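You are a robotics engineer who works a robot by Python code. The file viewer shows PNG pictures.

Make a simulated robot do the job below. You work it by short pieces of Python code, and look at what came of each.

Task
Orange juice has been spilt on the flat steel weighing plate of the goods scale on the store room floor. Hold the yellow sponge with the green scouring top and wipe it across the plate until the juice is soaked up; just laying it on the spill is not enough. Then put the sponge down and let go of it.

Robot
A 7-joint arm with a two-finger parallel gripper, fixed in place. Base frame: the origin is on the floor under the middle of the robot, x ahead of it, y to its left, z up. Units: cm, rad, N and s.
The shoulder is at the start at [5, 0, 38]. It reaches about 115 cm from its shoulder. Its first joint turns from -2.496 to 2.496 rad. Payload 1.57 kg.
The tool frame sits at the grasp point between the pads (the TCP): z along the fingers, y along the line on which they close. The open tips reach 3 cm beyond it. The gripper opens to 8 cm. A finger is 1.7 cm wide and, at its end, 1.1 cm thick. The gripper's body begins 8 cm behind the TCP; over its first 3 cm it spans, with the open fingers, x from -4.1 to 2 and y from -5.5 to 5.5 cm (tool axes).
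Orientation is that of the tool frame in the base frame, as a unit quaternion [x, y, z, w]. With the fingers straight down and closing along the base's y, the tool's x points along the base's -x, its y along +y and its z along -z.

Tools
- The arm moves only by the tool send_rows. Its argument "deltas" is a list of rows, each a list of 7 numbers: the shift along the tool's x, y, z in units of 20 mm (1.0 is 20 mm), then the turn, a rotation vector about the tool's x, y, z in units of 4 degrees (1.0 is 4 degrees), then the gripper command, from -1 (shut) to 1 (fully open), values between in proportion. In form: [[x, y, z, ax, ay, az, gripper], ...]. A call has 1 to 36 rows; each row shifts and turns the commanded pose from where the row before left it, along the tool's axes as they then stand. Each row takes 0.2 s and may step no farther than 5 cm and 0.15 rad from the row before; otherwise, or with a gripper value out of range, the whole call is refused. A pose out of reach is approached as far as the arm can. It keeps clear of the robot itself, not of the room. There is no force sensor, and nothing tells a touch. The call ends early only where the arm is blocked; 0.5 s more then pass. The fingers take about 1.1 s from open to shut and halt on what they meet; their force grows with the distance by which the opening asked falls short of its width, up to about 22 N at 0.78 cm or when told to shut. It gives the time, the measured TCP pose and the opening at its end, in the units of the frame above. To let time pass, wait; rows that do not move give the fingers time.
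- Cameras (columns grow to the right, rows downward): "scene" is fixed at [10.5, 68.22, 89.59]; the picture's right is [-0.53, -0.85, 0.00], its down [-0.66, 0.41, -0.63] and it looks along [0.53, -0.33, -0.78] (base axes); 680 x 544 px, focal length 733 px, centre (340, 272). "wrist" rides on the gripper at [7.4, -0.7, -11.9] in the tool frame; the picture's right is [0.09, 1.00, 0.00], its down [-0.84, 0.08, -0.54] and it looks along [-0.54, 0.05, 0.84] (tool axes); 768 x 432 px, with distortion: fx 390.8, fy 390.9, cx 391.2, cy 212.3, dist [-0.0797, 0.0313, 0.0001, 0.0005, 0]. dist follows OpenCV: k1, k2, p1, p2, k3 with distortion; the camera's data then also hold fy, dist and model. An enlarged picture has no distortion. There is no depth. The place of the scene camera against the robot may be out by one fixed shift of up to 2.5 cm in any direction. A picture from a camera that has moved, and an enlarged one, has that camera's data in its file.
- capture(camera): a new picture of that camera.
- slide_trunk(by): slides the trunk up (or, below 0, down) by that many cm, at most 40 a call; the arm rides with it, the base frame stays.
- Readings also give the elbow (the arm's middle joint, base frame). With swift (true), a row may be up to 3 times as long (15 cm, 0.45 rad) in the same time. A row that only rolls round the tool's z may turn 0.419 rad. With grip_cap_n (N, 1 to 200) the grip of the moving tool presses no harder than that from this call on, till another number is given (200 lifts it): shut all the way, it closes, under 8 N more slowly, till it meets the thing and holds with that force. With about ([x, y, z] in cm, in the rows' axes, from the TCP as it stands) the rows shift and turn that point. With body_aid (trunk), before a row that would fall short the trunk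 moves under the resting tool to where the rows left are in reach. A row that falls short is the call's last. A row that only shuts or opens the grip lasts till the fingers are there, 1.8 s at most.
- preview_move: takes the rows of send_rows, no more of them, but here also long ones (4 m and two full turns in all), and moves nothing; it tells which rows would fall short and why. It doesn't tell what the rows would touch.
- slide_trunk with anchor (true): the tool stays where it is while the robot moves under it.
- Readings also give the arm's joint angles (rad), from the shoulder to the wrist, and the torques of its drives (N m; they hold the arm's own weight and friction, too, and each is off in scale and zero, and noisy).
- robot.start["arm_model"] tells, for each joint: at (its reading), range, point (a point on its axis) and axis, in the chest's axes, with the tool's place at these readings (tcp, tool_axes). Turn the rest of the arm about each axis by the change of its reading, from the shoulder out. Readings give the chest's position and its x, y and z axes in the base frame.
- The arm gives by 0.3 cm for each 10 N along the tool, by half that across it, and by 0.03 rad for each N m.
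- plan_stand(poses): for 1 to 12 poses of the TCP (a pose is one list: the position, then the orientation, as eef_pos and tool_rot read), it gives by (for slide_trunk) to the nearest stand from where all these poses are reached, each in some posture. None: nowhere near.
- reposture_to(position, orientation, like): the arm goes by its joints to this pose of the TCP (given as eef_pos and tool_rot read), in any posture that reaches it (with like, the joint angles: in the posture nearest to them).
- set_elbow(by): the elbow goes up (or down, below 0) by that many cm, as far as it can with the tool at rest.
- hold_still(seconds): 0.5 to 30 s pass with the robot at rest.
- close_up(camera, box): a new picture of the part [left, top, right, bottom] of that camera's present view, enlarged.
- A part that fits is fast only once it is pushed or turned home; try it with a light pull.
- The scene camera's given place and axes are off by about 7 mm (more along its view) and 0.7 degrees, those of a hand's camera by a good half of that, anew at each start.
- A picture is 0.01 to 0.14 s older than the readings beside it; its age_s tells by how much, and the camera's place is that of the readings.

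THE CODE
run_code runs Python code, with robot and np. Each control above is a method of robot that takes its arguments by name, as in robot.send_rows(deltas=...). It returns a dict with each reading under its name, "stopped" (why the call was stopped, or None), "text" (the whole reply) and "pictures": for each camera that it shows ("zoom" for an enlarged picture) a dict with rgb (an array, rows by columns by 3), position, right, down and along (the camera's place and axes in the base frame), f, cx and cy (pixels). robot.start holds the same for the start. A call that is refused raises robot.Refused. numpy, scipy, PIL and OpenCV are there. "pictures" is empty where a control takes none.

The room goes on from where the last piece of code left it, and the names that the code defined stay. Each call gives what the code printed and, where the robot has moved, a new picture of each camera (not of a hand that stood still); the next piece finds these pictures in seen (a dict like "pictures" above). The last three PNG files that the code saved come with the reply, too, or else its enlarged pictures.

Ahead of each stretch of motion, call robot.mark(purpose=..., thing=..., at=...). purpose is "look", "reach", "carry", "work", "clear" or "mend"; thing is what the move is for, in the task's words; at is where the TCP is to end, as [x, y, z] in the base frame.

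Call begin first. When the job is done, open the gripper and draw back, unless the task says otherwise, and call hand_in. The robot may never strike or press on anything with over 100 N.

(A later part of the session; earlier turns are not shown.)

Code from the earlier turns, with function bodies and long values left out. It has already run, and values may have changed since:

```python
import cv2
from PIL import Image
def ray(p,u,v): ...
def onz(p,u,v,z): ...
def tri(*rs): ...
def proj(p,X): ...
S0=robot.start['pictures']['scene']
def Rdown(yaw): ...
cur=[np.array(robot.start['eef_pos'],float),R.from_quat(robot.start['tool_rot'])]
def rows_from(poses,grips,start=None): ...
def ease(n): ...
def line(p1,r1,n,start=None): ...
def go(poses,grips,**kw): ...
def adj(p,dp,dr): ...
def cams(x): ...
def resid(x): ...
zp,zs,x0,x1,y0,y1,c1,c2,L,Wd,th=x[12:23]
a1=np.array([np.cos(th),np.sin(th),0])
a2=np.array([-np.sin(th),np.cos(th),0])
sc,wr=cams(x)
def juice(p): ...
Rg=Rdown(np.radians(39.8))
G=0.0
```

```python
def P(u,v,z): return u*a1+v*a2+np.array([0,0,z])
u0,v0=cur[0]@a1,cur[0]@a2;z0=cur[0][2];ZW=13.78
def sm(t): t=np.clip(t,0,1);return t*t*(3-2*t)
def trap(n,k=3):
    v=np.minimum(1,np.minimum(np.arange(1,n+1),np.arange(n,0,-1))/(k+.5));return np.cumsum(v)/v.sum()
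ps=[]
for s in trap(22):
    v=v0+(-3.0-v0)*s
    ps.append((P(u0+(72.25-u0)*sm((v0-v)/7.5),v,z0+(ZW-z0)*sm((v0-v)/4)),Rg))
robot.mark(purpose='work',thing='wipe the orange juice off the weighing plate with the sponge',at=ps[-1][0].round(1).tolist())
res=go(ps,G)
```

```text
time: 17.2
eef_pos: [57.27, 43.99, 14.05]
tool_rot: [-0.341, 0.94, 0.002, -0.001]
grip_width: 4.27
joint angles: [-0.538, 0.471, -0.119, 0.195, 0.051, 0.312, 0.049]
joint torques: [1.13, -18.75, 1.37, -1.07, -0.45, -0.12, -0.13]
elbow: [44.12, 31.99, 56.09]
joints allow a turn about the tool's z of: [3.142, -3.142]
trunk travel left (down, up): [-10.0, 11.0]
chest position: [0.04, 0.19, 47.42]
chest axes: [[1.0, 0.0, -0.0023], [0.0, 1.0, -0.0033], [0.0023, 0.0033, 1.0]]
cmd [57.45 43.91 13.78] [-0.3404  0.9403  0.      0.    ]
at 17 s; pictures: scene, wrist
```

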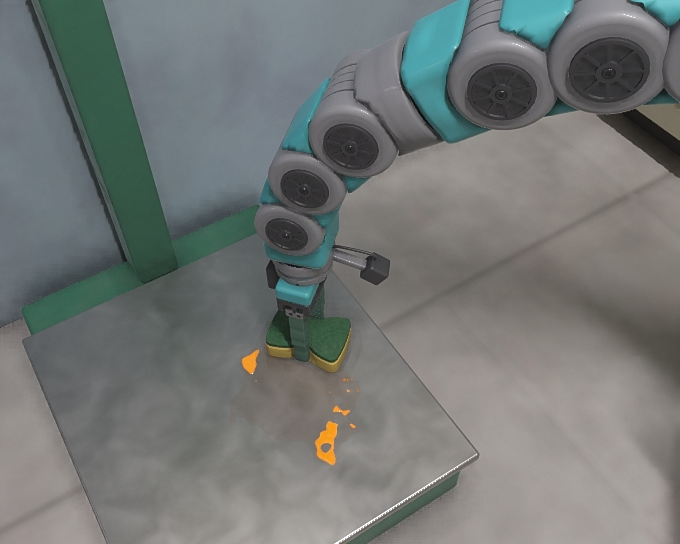

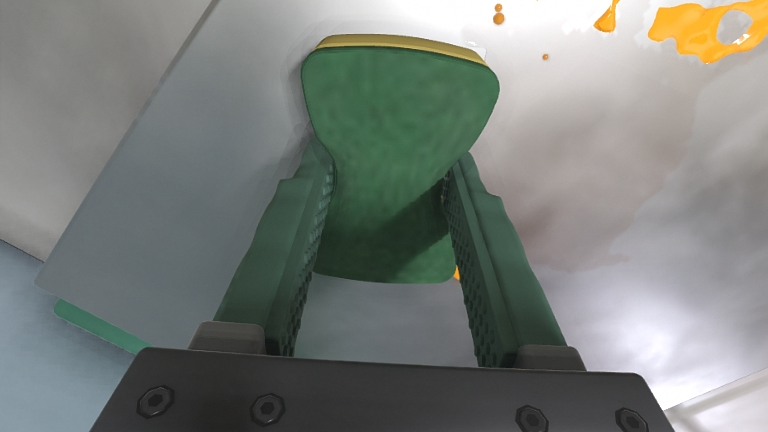

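```python
s5=robot.close_up(camera='scene',box=[190,300,410,476])['pictures']['zoom']
def blobs(p,minpx=2):
    m=juice(p);n,lab,st,ce=cv2.connectedComponentsWithStats(m)
    for i in range(1,n):
        if st[i,4]<minpx: continue
        vv,uu=np.nonzero(lab==i);k=max(1,len(uu)//400)
        X=np.array([onz(sc(p),u,v,zp+.05) for u,v in zip(uu[::k],vv[::k])])
        print(st[i,4],'px',ce[i].round(),'xy',X.mean(0)[:2].round(1),'u %.1f..%.1f v %.1f..%.1f'%((X@a1).min(),(X@a1).max(),(X@a2).min(),(X@a2).max()))
blobs(s5)
def ortho(p,name,u=(55,90),v=(-12,26),k=20):
    U,V=np.meshgrid(np.arange(u[0],u[1],1/k),np.arange(v[1],v[0],-1/k))
    X=U[...,None]*a1+V[...,None]*a2+[0,0,zp];d=X-p['position']
    x=d@p['right']/(d@p['along']);y=d@p['down']/(d@p['along'])
    im=cv2.remap(np.ascontiguousarray(p['rgb']).astype(np.uint8),(p['cx']+p['f']*x).astype(np.float32),(p['cy']+p['f']*y).astype(np.float32),cv2.INTER_LINEAR)
    for uu in range(u[0],u[1],5):
        cv2.line(im,((uu-u[0])*k,0),((uu-u[0])*k,12),(255,255,255));cv2.putText(im,str(uu),((uu-u[0])*k+2,24),0,.4,(255,255,255))
    for vv in range(-10,v[1],5):
        cv2.line(im,(0,(v[1]-vv)*k),(12,(v[1]-vv)*k),(255,255,255));cv2.putText(im,str(vv),(14,(v[1]-vv)*k+4),0,.4,(255,255,255))
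    Image.fromarray(im).save(name);return im
im=ortho(sc(s5),'ortho.png');Image.fromarray(s5['rgb']).save('s5.png')
```

```text
2111 px [186. 192.] xy [59.  51.5] u 77.4..79.4 v -0.1..3.4
57 px [477. 246.] xy [50.6 43. ] u 66.2..66.5 v 0.5..0.8
16 px [500. 245.] xy [50.2 42.1] u 65.4..65.6 v 0.2..0.4
20 px [486. 247.] xy [50.4 42.7] u 65.9..66.1 v 0.5..0.7
9 px [203. 249.] xy [56.3 52.2] u 76.6..76.7 v 4.1..4.2
10 px [516. 274.] xy [48.7 42.3] u 64.5..64.6 v 1.3..1.4
22 px [518. 280.] xy [48.4 42.4] u 64.3..64.5 v 1.5..1.7
11 px [432. 284.] xy [50.1 45.4] u 67.5..67.6 v 2.8..2.9
266 px [453. 338.] xy [47.7 45.9] u 65.5..66.4 v 4.4..5.2
200 px [481. 347.] xy [46.8 45.2] u 64.5..65.3 v 4.5..5.2
4658 px [424. 442.] xy [44.6 49.1] u 64.2..66.9 v 6.6..11.5
107 px [503. 389.] xy [44.8 45.5] u 63.3..63.8 v 6.1..6.5
at 17 s; pictures: ortho.png, s5.png
```

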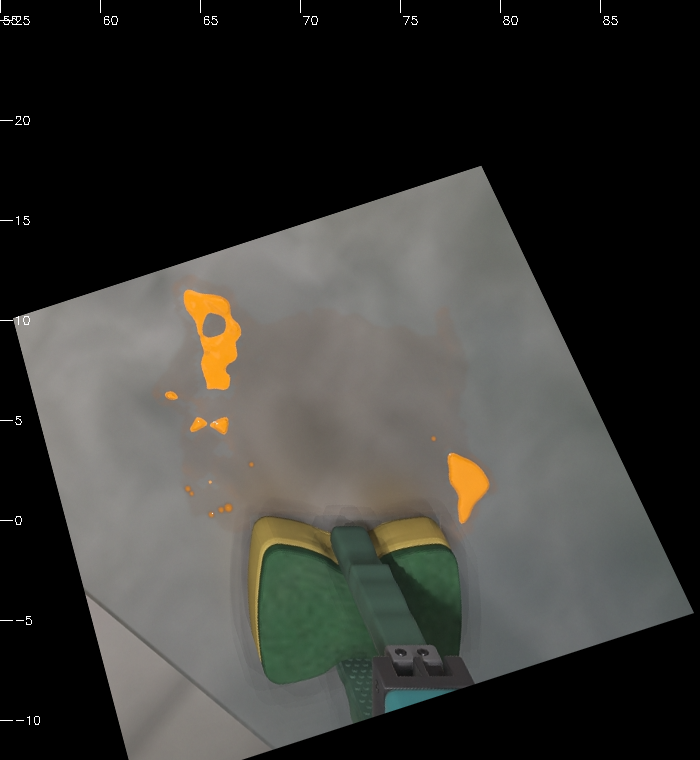

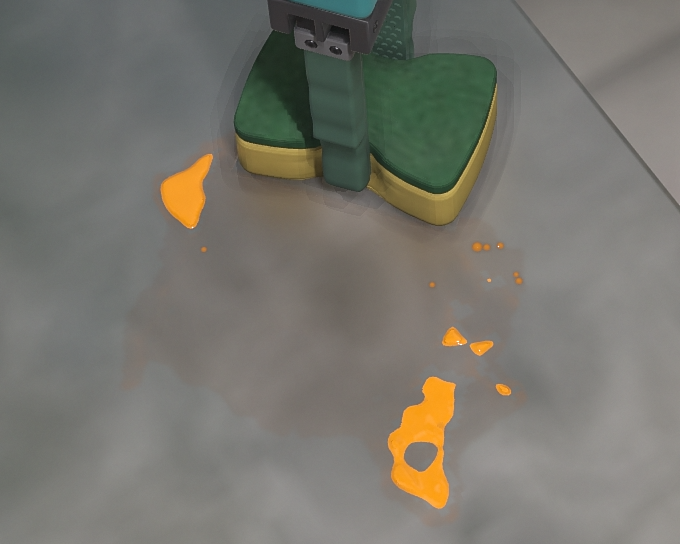

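```python
from scipy.interpolate import splprep,splev
def curve(pts,n,z=None,k=2,rot=None):
    pts=np.array([[cur[0]@a1,cur[0]@a2]]+list(pts),float)
    q=pts.copy()
    for _ in range(4):
        a=.75*q[:-1]+.25*q[1:];b=.25*q[:-1]+.75*q[1:]
        q=np.vstack([q[:1],np.stack([a,b],1).reshape(-1,2)[1:-1],q[-1:]])
    s=np.r_[0,np.cumsum(np.linalg.norm(np.diff(q,axis=0),axis=1))]
    print('length',s[-1].round(1))
    return [(P(np.interp(t*s[-1],s,q[:,0]),np.interp(t*s[-1],s,q[:,1]),z or ZW),rot or Rg) for t in trap(n,k)]
ps=curve([(67,-3),(65.7,-0.5),(65.7,6),(65.7,13),(67,15.5)],32)
robot.mark(purpose='work',thing='wipe the orange juice off the weighing plate with the sponge',at=ps[-1][0].round(1).tolist())
res=go(ps,G)
s5=robot.close_up(camera='scene',box=[160,300,440,524])['pictures']['zoom'];blobs(s5)
```

```text
length 23.9
time: 24.1
eef_pos: [41.5, 54.83, 14.03]
tool_rot: [-0.341, 0.94, 0.001, -0.002]
grip_width: 4.27
joint angles: [-0.696, 0.45, -0.222, 0.227, 0.124, 0.288, 0.356]
joint torques: [0.74, -18.98, 0.93, -3.76, 0.19, -0.3, -0.19]
elbow: [33.67, 40.64, 57.61]
joints allow a turn about the tool's z of: [2.793, -3.491]
trunk travel left (down, up): [-11.0, 10.0]
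chest position: [0.0, 0.22, 47.42]
chest axes: [[1.0, 0.0, -0.0016], [-0.0001, 1.0, -0.0039], [0.0016, 0.0039, 1.0]]
cmd [41.58 54.77 13.78] [-0.3404  0.9403  0.      0.    ]
at 24 s; pictures: scene, wrist, 032_zoom.png
```

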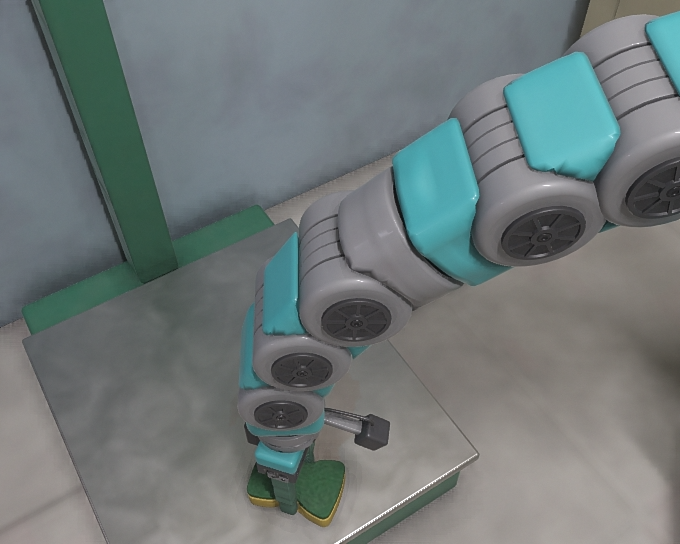

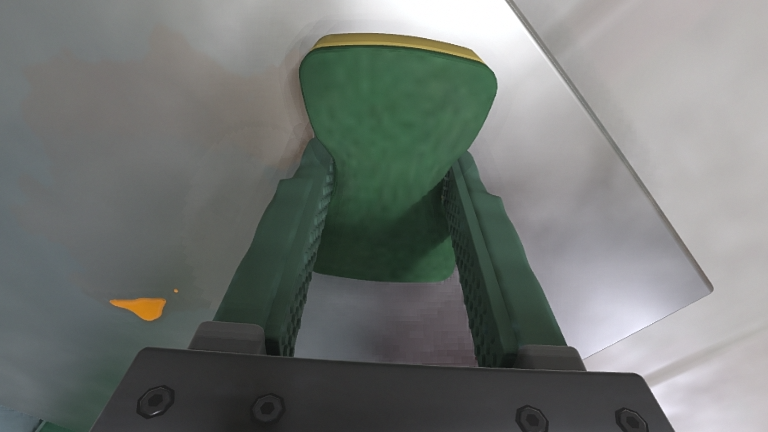

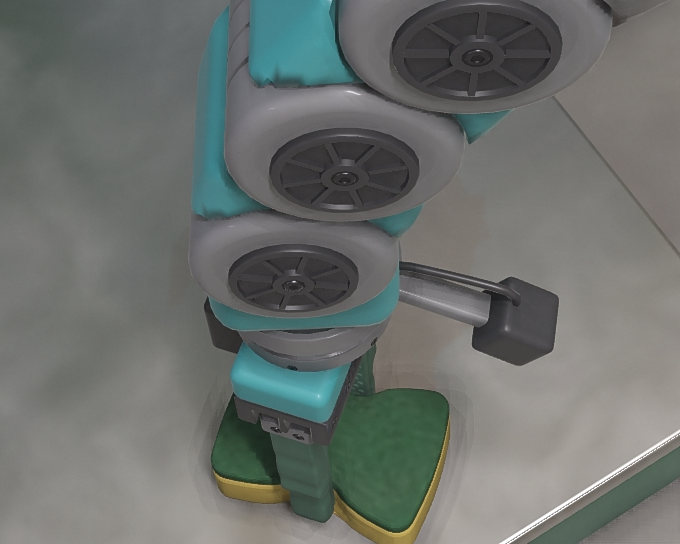

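```python
ps=curve([(71,15.5),(77.5,13),(78,7),(78,-4.5)],36)
robot.mark(purpose='work',thing='wipe the orange juice off the weighing plate with the sponge',at=ps[-1][0].round(1).tolist())
res=go(ps,G)
s5=robot.close_up(camera='scene',box=[160,280,440,504])['pictures']['zoom'];blobs(s5)
im=ortho(sc(s5),'ortho.png');Image.fromarray(s5['rgb']).save('s5.png')
```

```text
length 27.8
time: 31.7
eef_pos: [62.82, 46.44, 13.98]
tool_rot: [-0.341, 0.94, 0.001, -0.002]
grip_width: 4.27
joint angles: [-0.522, 0.553, -0.105, 0.051, -0.016, 0.428, 0.04]
joint torques: [1.57, -21.22, 0.66, -3.4, -0.31, -0.15, -0.19]
elbow: [46.98, 31.63, 51.0]
joints allow a turn about the tool's z of: [3.142, -3.142]
trunk travel left (down, up): [-11.0, 10.0]
chest position: [0.05, 0.19, 47.42]
chest axes: [[1.0, 0.0, -0.0026], [0.0, 1.0, -0.0034], [0.0026, 0.0034, 1.0]]
cmd [62.83 46.44 13.78] [-0.3404  0.9403  0.      0.    ]
at 32 s; pictures: scene, wrist, ortho.png, s5.png
```

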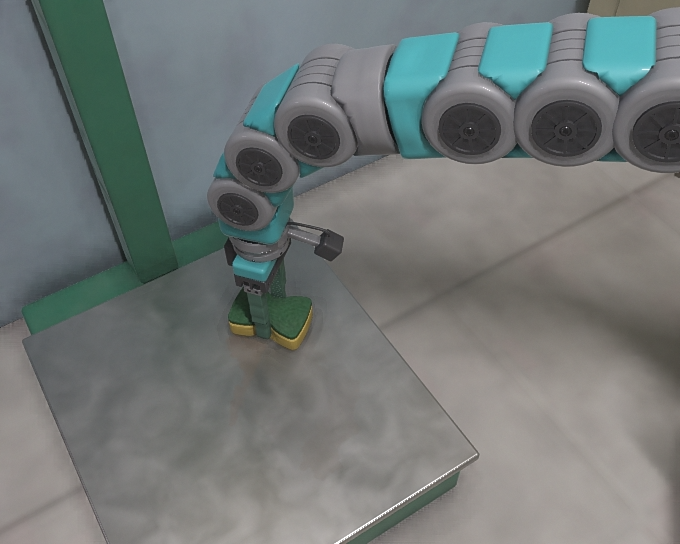

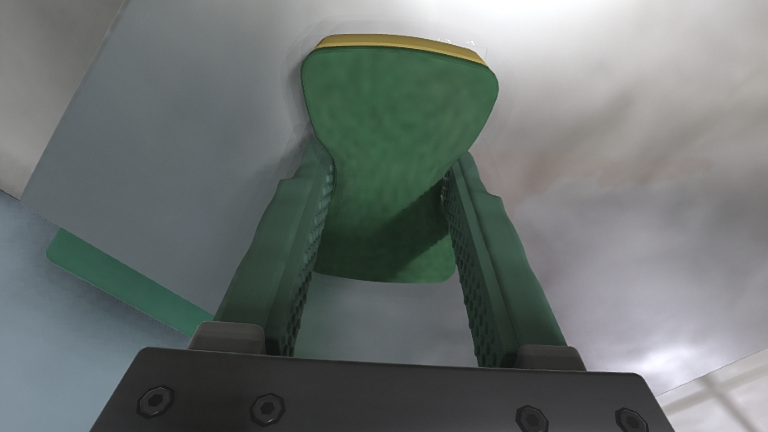

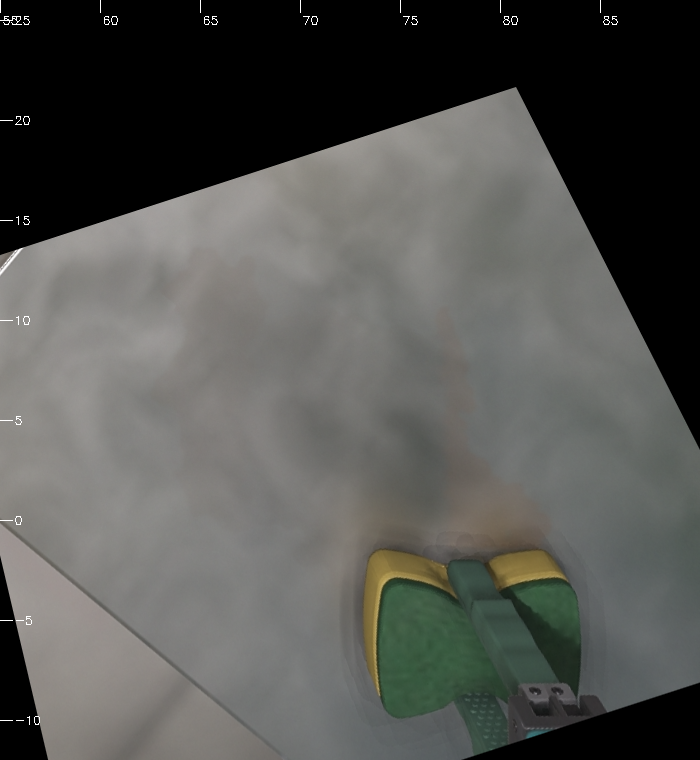

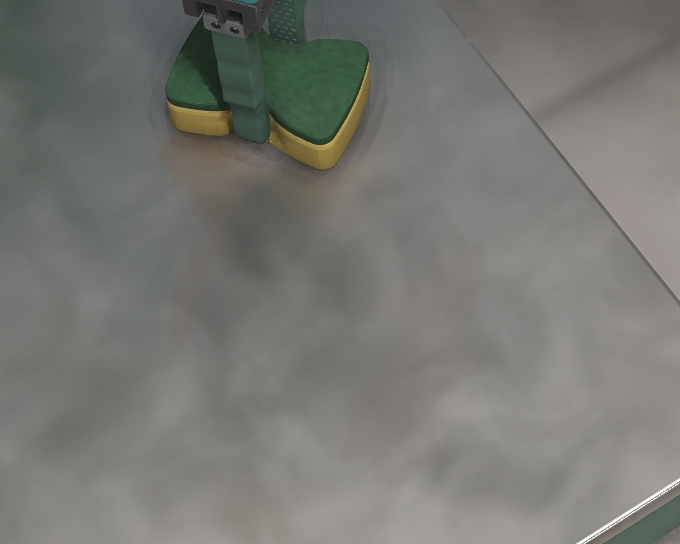

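```python
def tint(p):
    a=cv2.GaussianBlur(p['rgb'].astype(np.float32),(0,0),1.5);return (a[...,0]-a[...,2])/(a.sum(-1)/3+1)
def show(p,name):
    d=tint(p)-tint(S0); d-=np.median(d[380:500,60:150])
    im=np.clip(128+d*700,0,255).astype(np.uint8)[250:544,130:480]
    Image.fromarray(cv2.resize(im,None,fx=2.4,fy=2.4)).save(name)
Sx=robot.capture(camera='scene')['pictures']['scene'];show(Sx,'d.png')
w5=robot.close_up(camera='wrist',box=[384,20,768,280])['pictures']['zoom'];Image.fromarray(w5['rgb']).save('w5.png')
w6=robot.close_up(camera='wrist',box=[130,20,514,350])['pictures']['zoom'];Image.fromarray(w6['rgb']).save('w6.png')
```

```text
at 32 s; pictures: d.png, w5.png, w6.png
```

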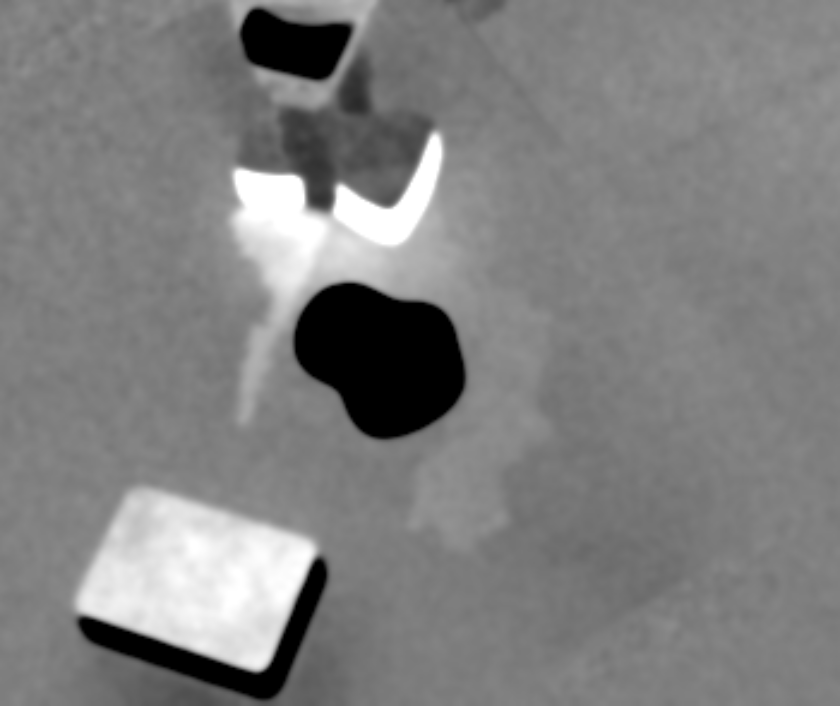

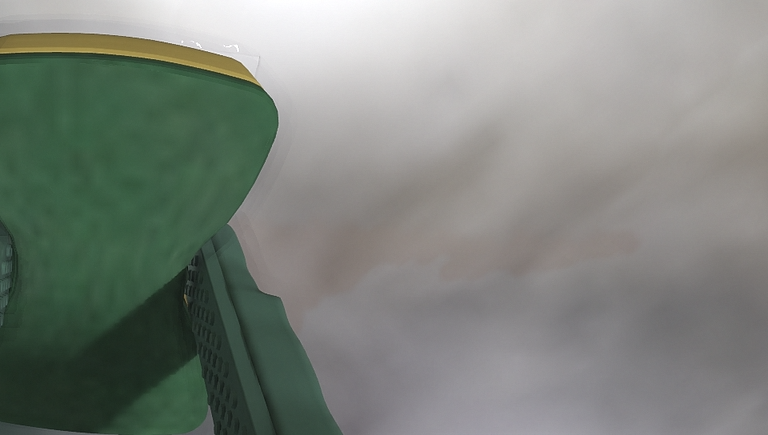

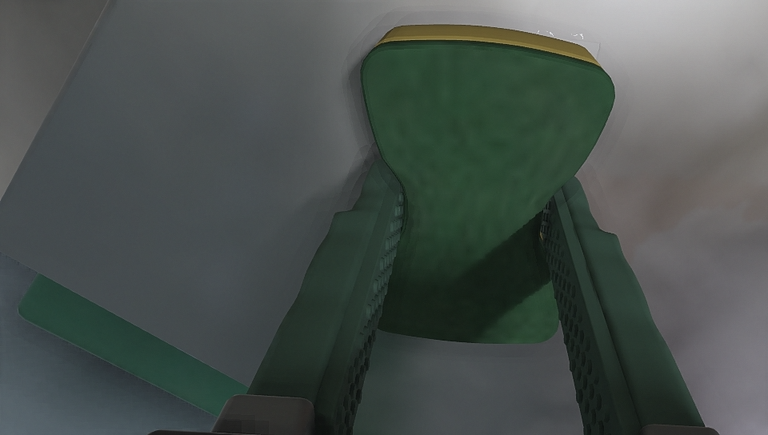

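```python
ps=curve([(80,-2.5),(80.2,3),(80,9),(78.5,14)],24)
robot.mark(purpose='work',thing='wipe the orange juice off the weighing plate with the sponge',at=ps[-1][0].round(1).tolist())
res=go(ps,G)
Sx=robot.capture(camera='scene')['pictures']['scene'];show(Sx,'d.png')
w6=robot.close_up(camera='wrist',box=[0,0,384,330])['pictures']['zoom'];Image.fromarray(w6['rgb']).save('w6.png')
```

```text
length 19.3
time: 35.0
eef_pos: [59.14, 53.97, 14.0]
tool_rot: [-0.34, 0.94, -0.004, 0.003]
grip_width: 4.27
joint angles: [-0.78, 0.642, -0.005, -0.105, -0.012, 0.543, 0.096]
joint torques: [0.28, -17.73, -0.25, -3.99, 0.06, 0.32, -0.15]
elbow: [42.1, 37.5, 44.35]
out of reach, approached as far as the arm can: row 12 (row 12: joint 2 at its end (1 is at the shoulder); short by 0.9 cm and 0.0 rad)
joints allow a turn about the tool's z of: [2.793, -2.967]
trunk travel left (down, up): [-11.0, 10.0]
chest position: [0.03, 0.21, 47.39]
chest axes: [[1.0, 0.0, -0.0022], [0.0, 1.0, -0.0038], [0.0022, 0.0038, 1.0]]
cmd [51.38 60.98 13.78] [-0.3404  0.9403  0.      0.    ]
at 35 s; pictures: scene, wrist, d.png, w6.png
```

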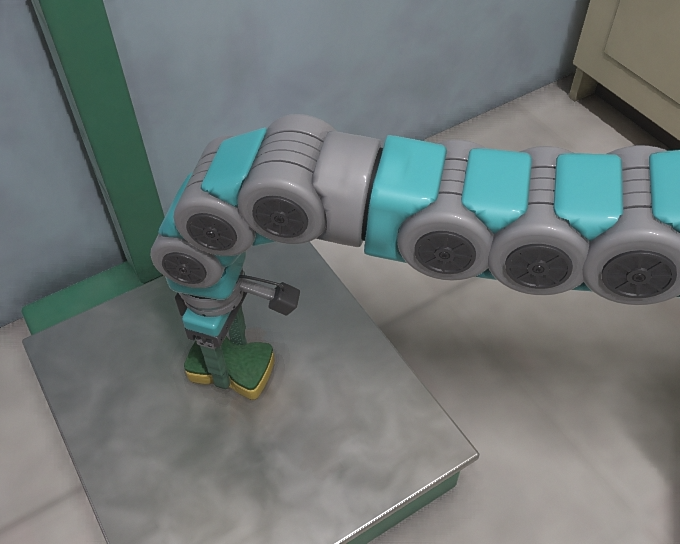

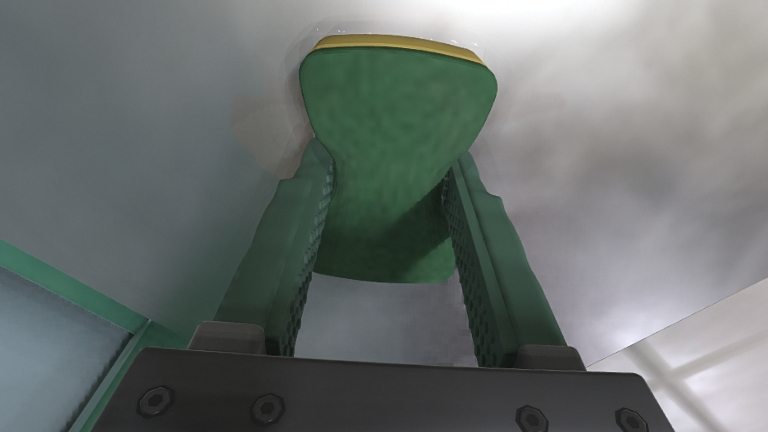

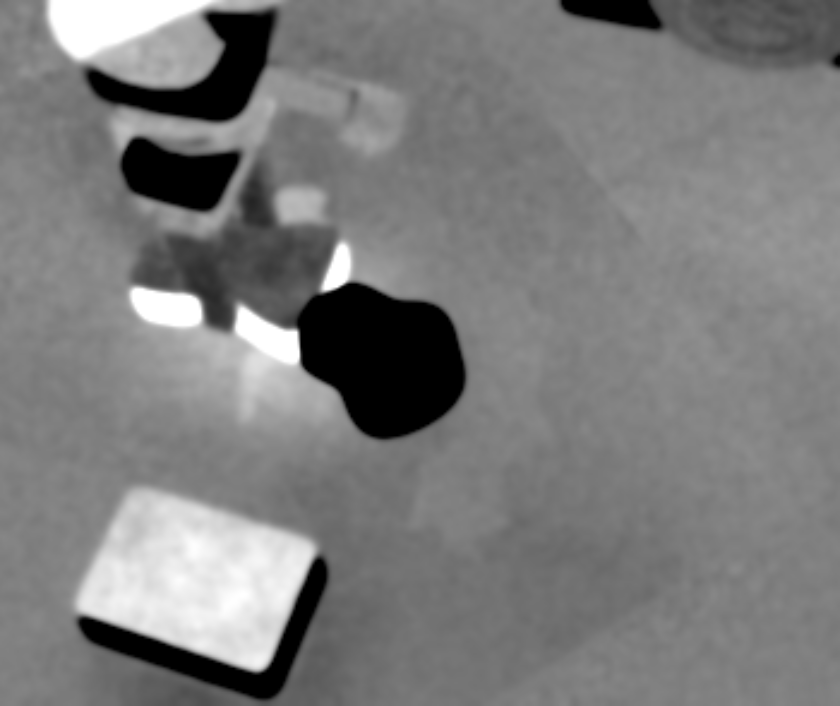

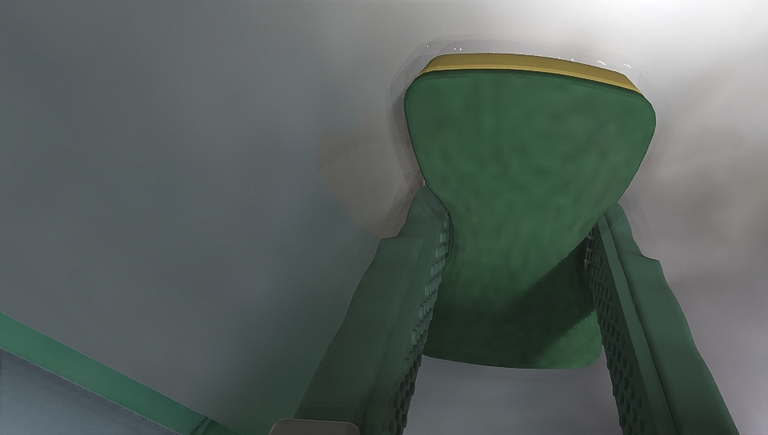

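```python
print(ps[10][0],ps[11][0],res['eef_pos'])
cur[0]=np.array([59.14,53.97,13.8]);cur[1]=Rg
ps=curve([(77.5,5.5),(76.5,10),(75.1,15),(75.1,19.5)],20)
pr=robot.preview_move(deltas=rows_from(ps,[G]*len(ps)));print(pr['text'])
```

```text
[59.26574616 54.08002873 13.78      ] [58.70543057 54.73680666 13.78      ] [59.14, 53.97, 14.0]
length 17.2
every row is in reach
at 35 s; pictures: scene, wrist
```

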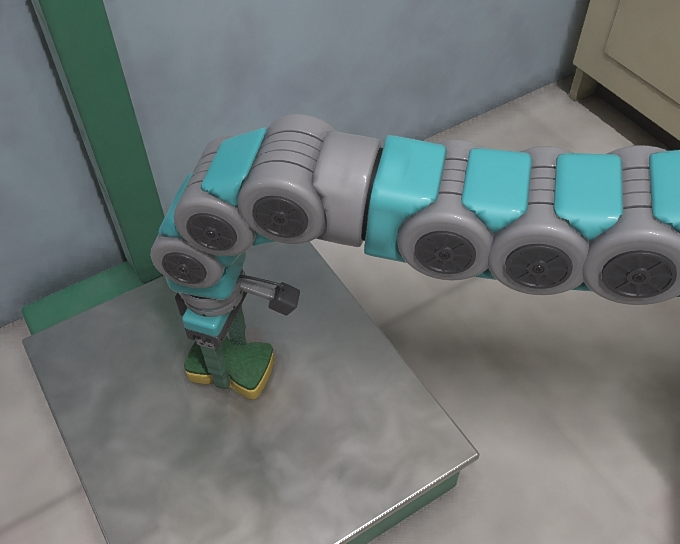

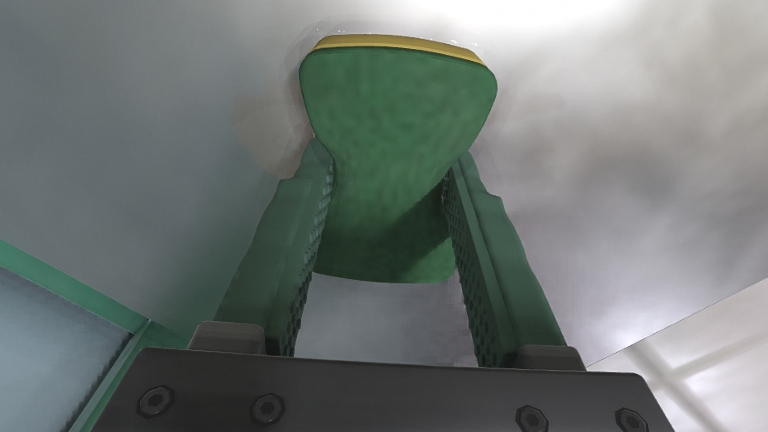

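```python
cur[0]=np.array([59.26,54.08,13.78])
ps=curve([(77.5,5.5),(76.5,10),(75.1,15),(75.1,19.5)],20)
robot.mark(purpose='work',thing='wipe the orange juice off the weighing plate with the sponge',at=ps[-1][0].round(1).tolist())
res=go(ps,G)
Sx=robot.capture(camera='scene')['pictures']['scene'];show(Sx,'d.png')
w6=robot.close_up(camera='wrist',box=[0,0,384,330])['pictures']['zoom'];Image.fromarray(w6['rgb']).save('w6.png')
s5=robot.close_up(camera='scene',box=[140,320,420,544])['pictures']['zoom'];Image.fromarray(s5['rgb']).save('s5.png')
```

```text
length 17.3
time: 39.5
eef_pos: [45.1, 62.95, 14.09]
tool_rot: [-0.342, 0.94, -0.003, 0.003]
grip_width: 4.27
joint angles: [-1.145, 0.552, 0.096, 0.044, 0.009, 0.435, 0.255]
joint torques: [0.65, -20.62, 0.12, -3.76, 0.08, -0.05, -0.16]
elbow: [32.27, 45.23, 50.69]
joints allow a turn about the tool's z of: [2.793, -3.316]
trunk travel left (down, up): [-11.0, 10.0]
chest position: [0.05, 0.14, 46.62]
chest axes: [[1.0, 0.0, -0.0014], [0.0, 1.0, -0.0044], [0.0014, 0.0044, 1.0]]
cmd [45.25 63.03 13.78] [-0.3404  0.9403  0.      0.    ]
at 40 s; pictures: scene, wrist, d.png, w6.png, s5.png
```

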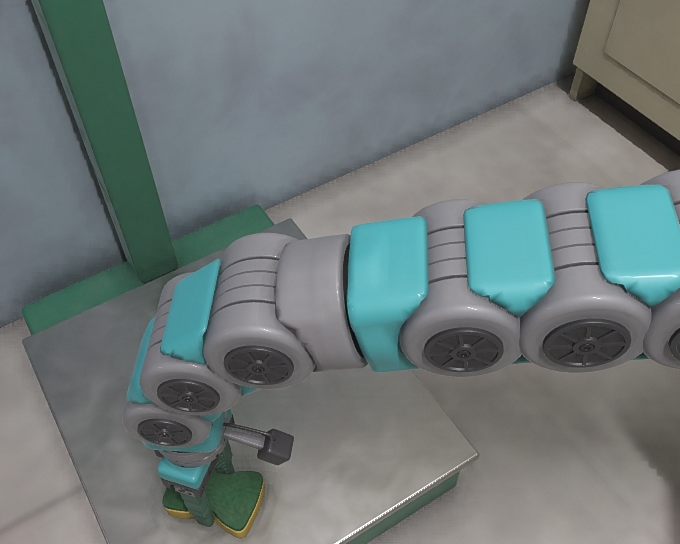

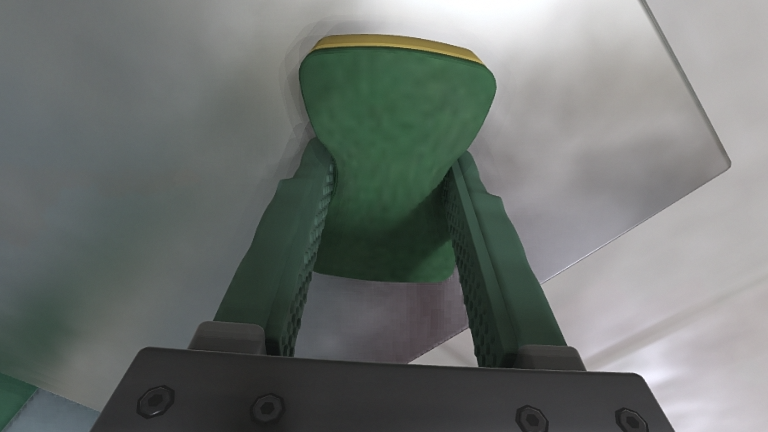

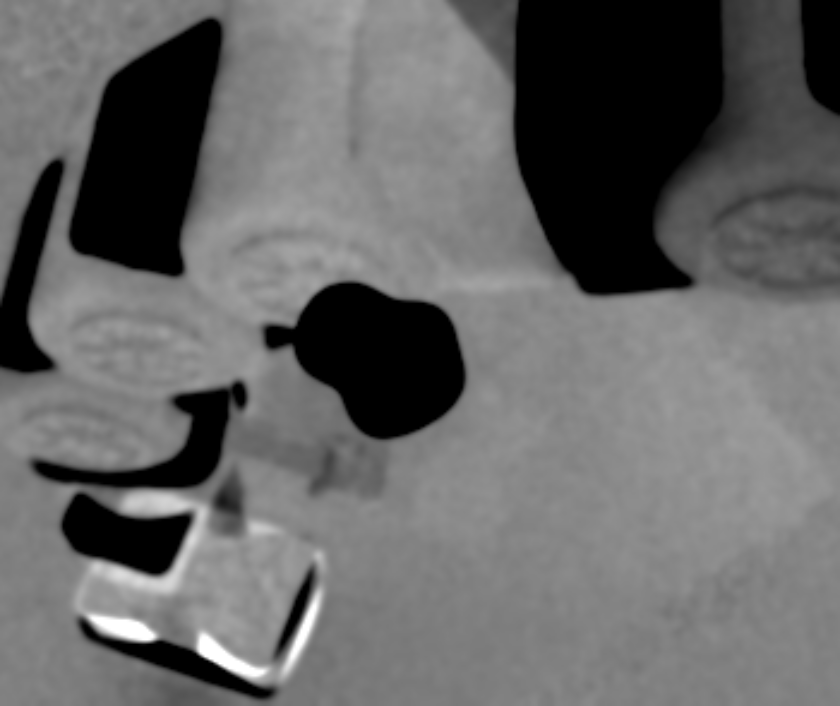

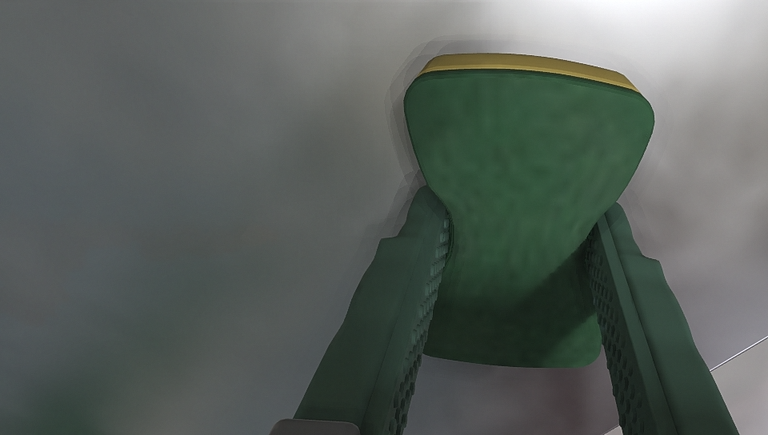

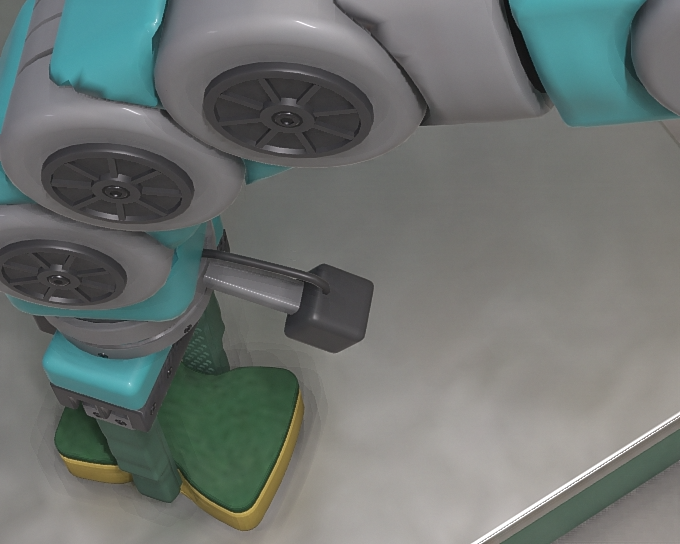

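```python
robot.mark(purpose='clear',thing='yellow sponge with the green scouring top',at=[45.1,63.0,30.0])
ps=[(cur[0].copy(),Rg)]+line([45.25,63.03,30],Rg,10)
pr=robot.preview_move(deltas=rows_from(ps,[1]*len(ps)));print(pr['text'])
if 'every row' in pr['text']:
    res=go(ps,1)
```

```text
every row is in reach
time: 42.8
eef_pos: [45.0, 62.9, 30.25]
tool_rot: [-0.342, 0.94, -0.003, 0.003]
grip_width: 7.97
joint angles: [-1.115, 0.454, 0.075, 0.073, -0.04, 0.494, 0.274]
joint torques: [1.12, -23.25, -0.2, -5.14, -0.08, -0.3, -0.19]
elbow: [31.79, 44.03, 63.31]
joints allow a turn about the tool's z of: [2.793, -3.316]
trunk travel left (down, up): [-10.2, 10.8]
chest position: [0.05, 0.14, 46.62]
chest axes: [[1.0, 0.0, -0.0015], [0.0, 1.0, -0.0044], [0.0015, 0.0044, 1.0]]
cmd [45.25 63.03 30.  ] [-0.3404  0.9403  0.      0.    ]
at 43 s; pictures: scene, wrist
```

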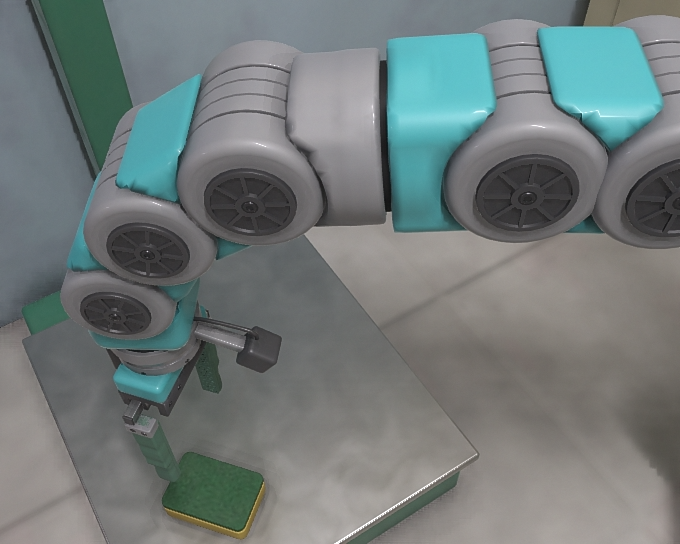

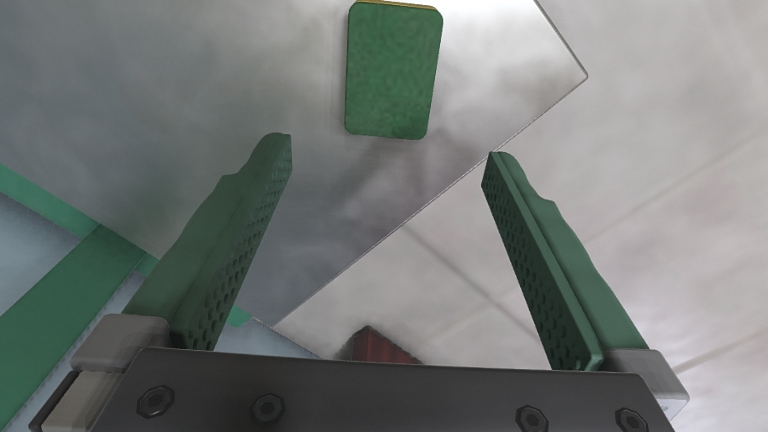

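```python
c1_=robot.close_up(camera='scene',box=[200,260,490,492])['pictures']['zoom'];blobs(c1_,1)
c2_=robot.close_up(camera='wrist',box=[0,0,340,190])['pictures']['zoom'];print(juice(c2_).sum())
c3_=robot.close_up(camera='scene',box=[140,416,300,544])['pictures']['zoom']
```

```text
0
at 43 s; pictures: 054_zoom.png, 055_zoom.png, 056_zoom.png
```

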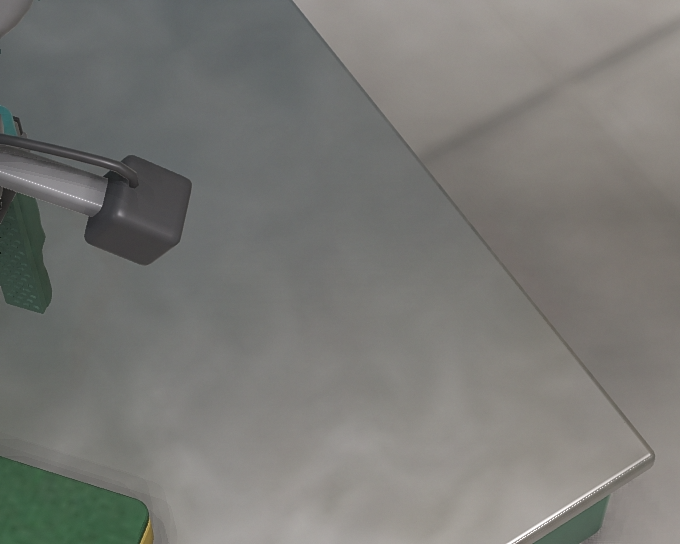

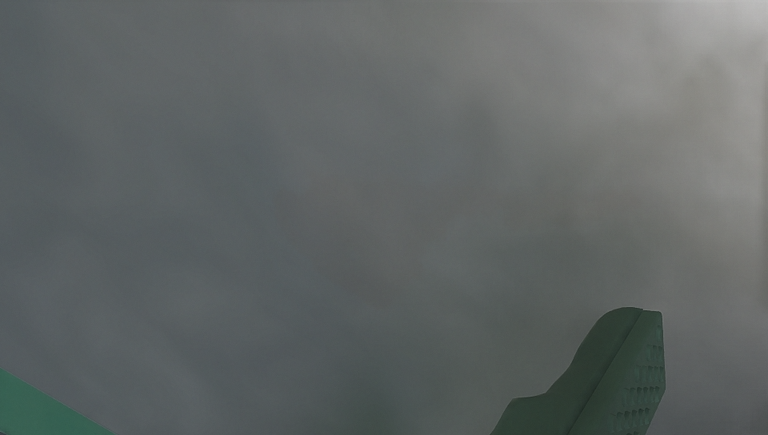

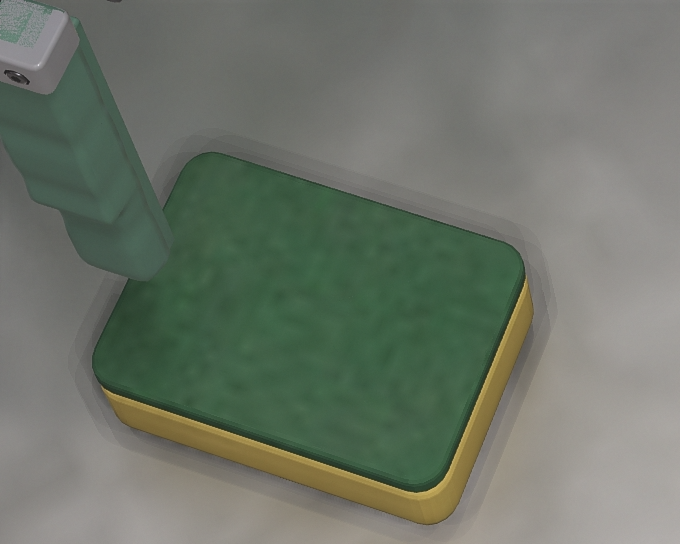

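Request:
hand_in()

```text
Handed in.
```

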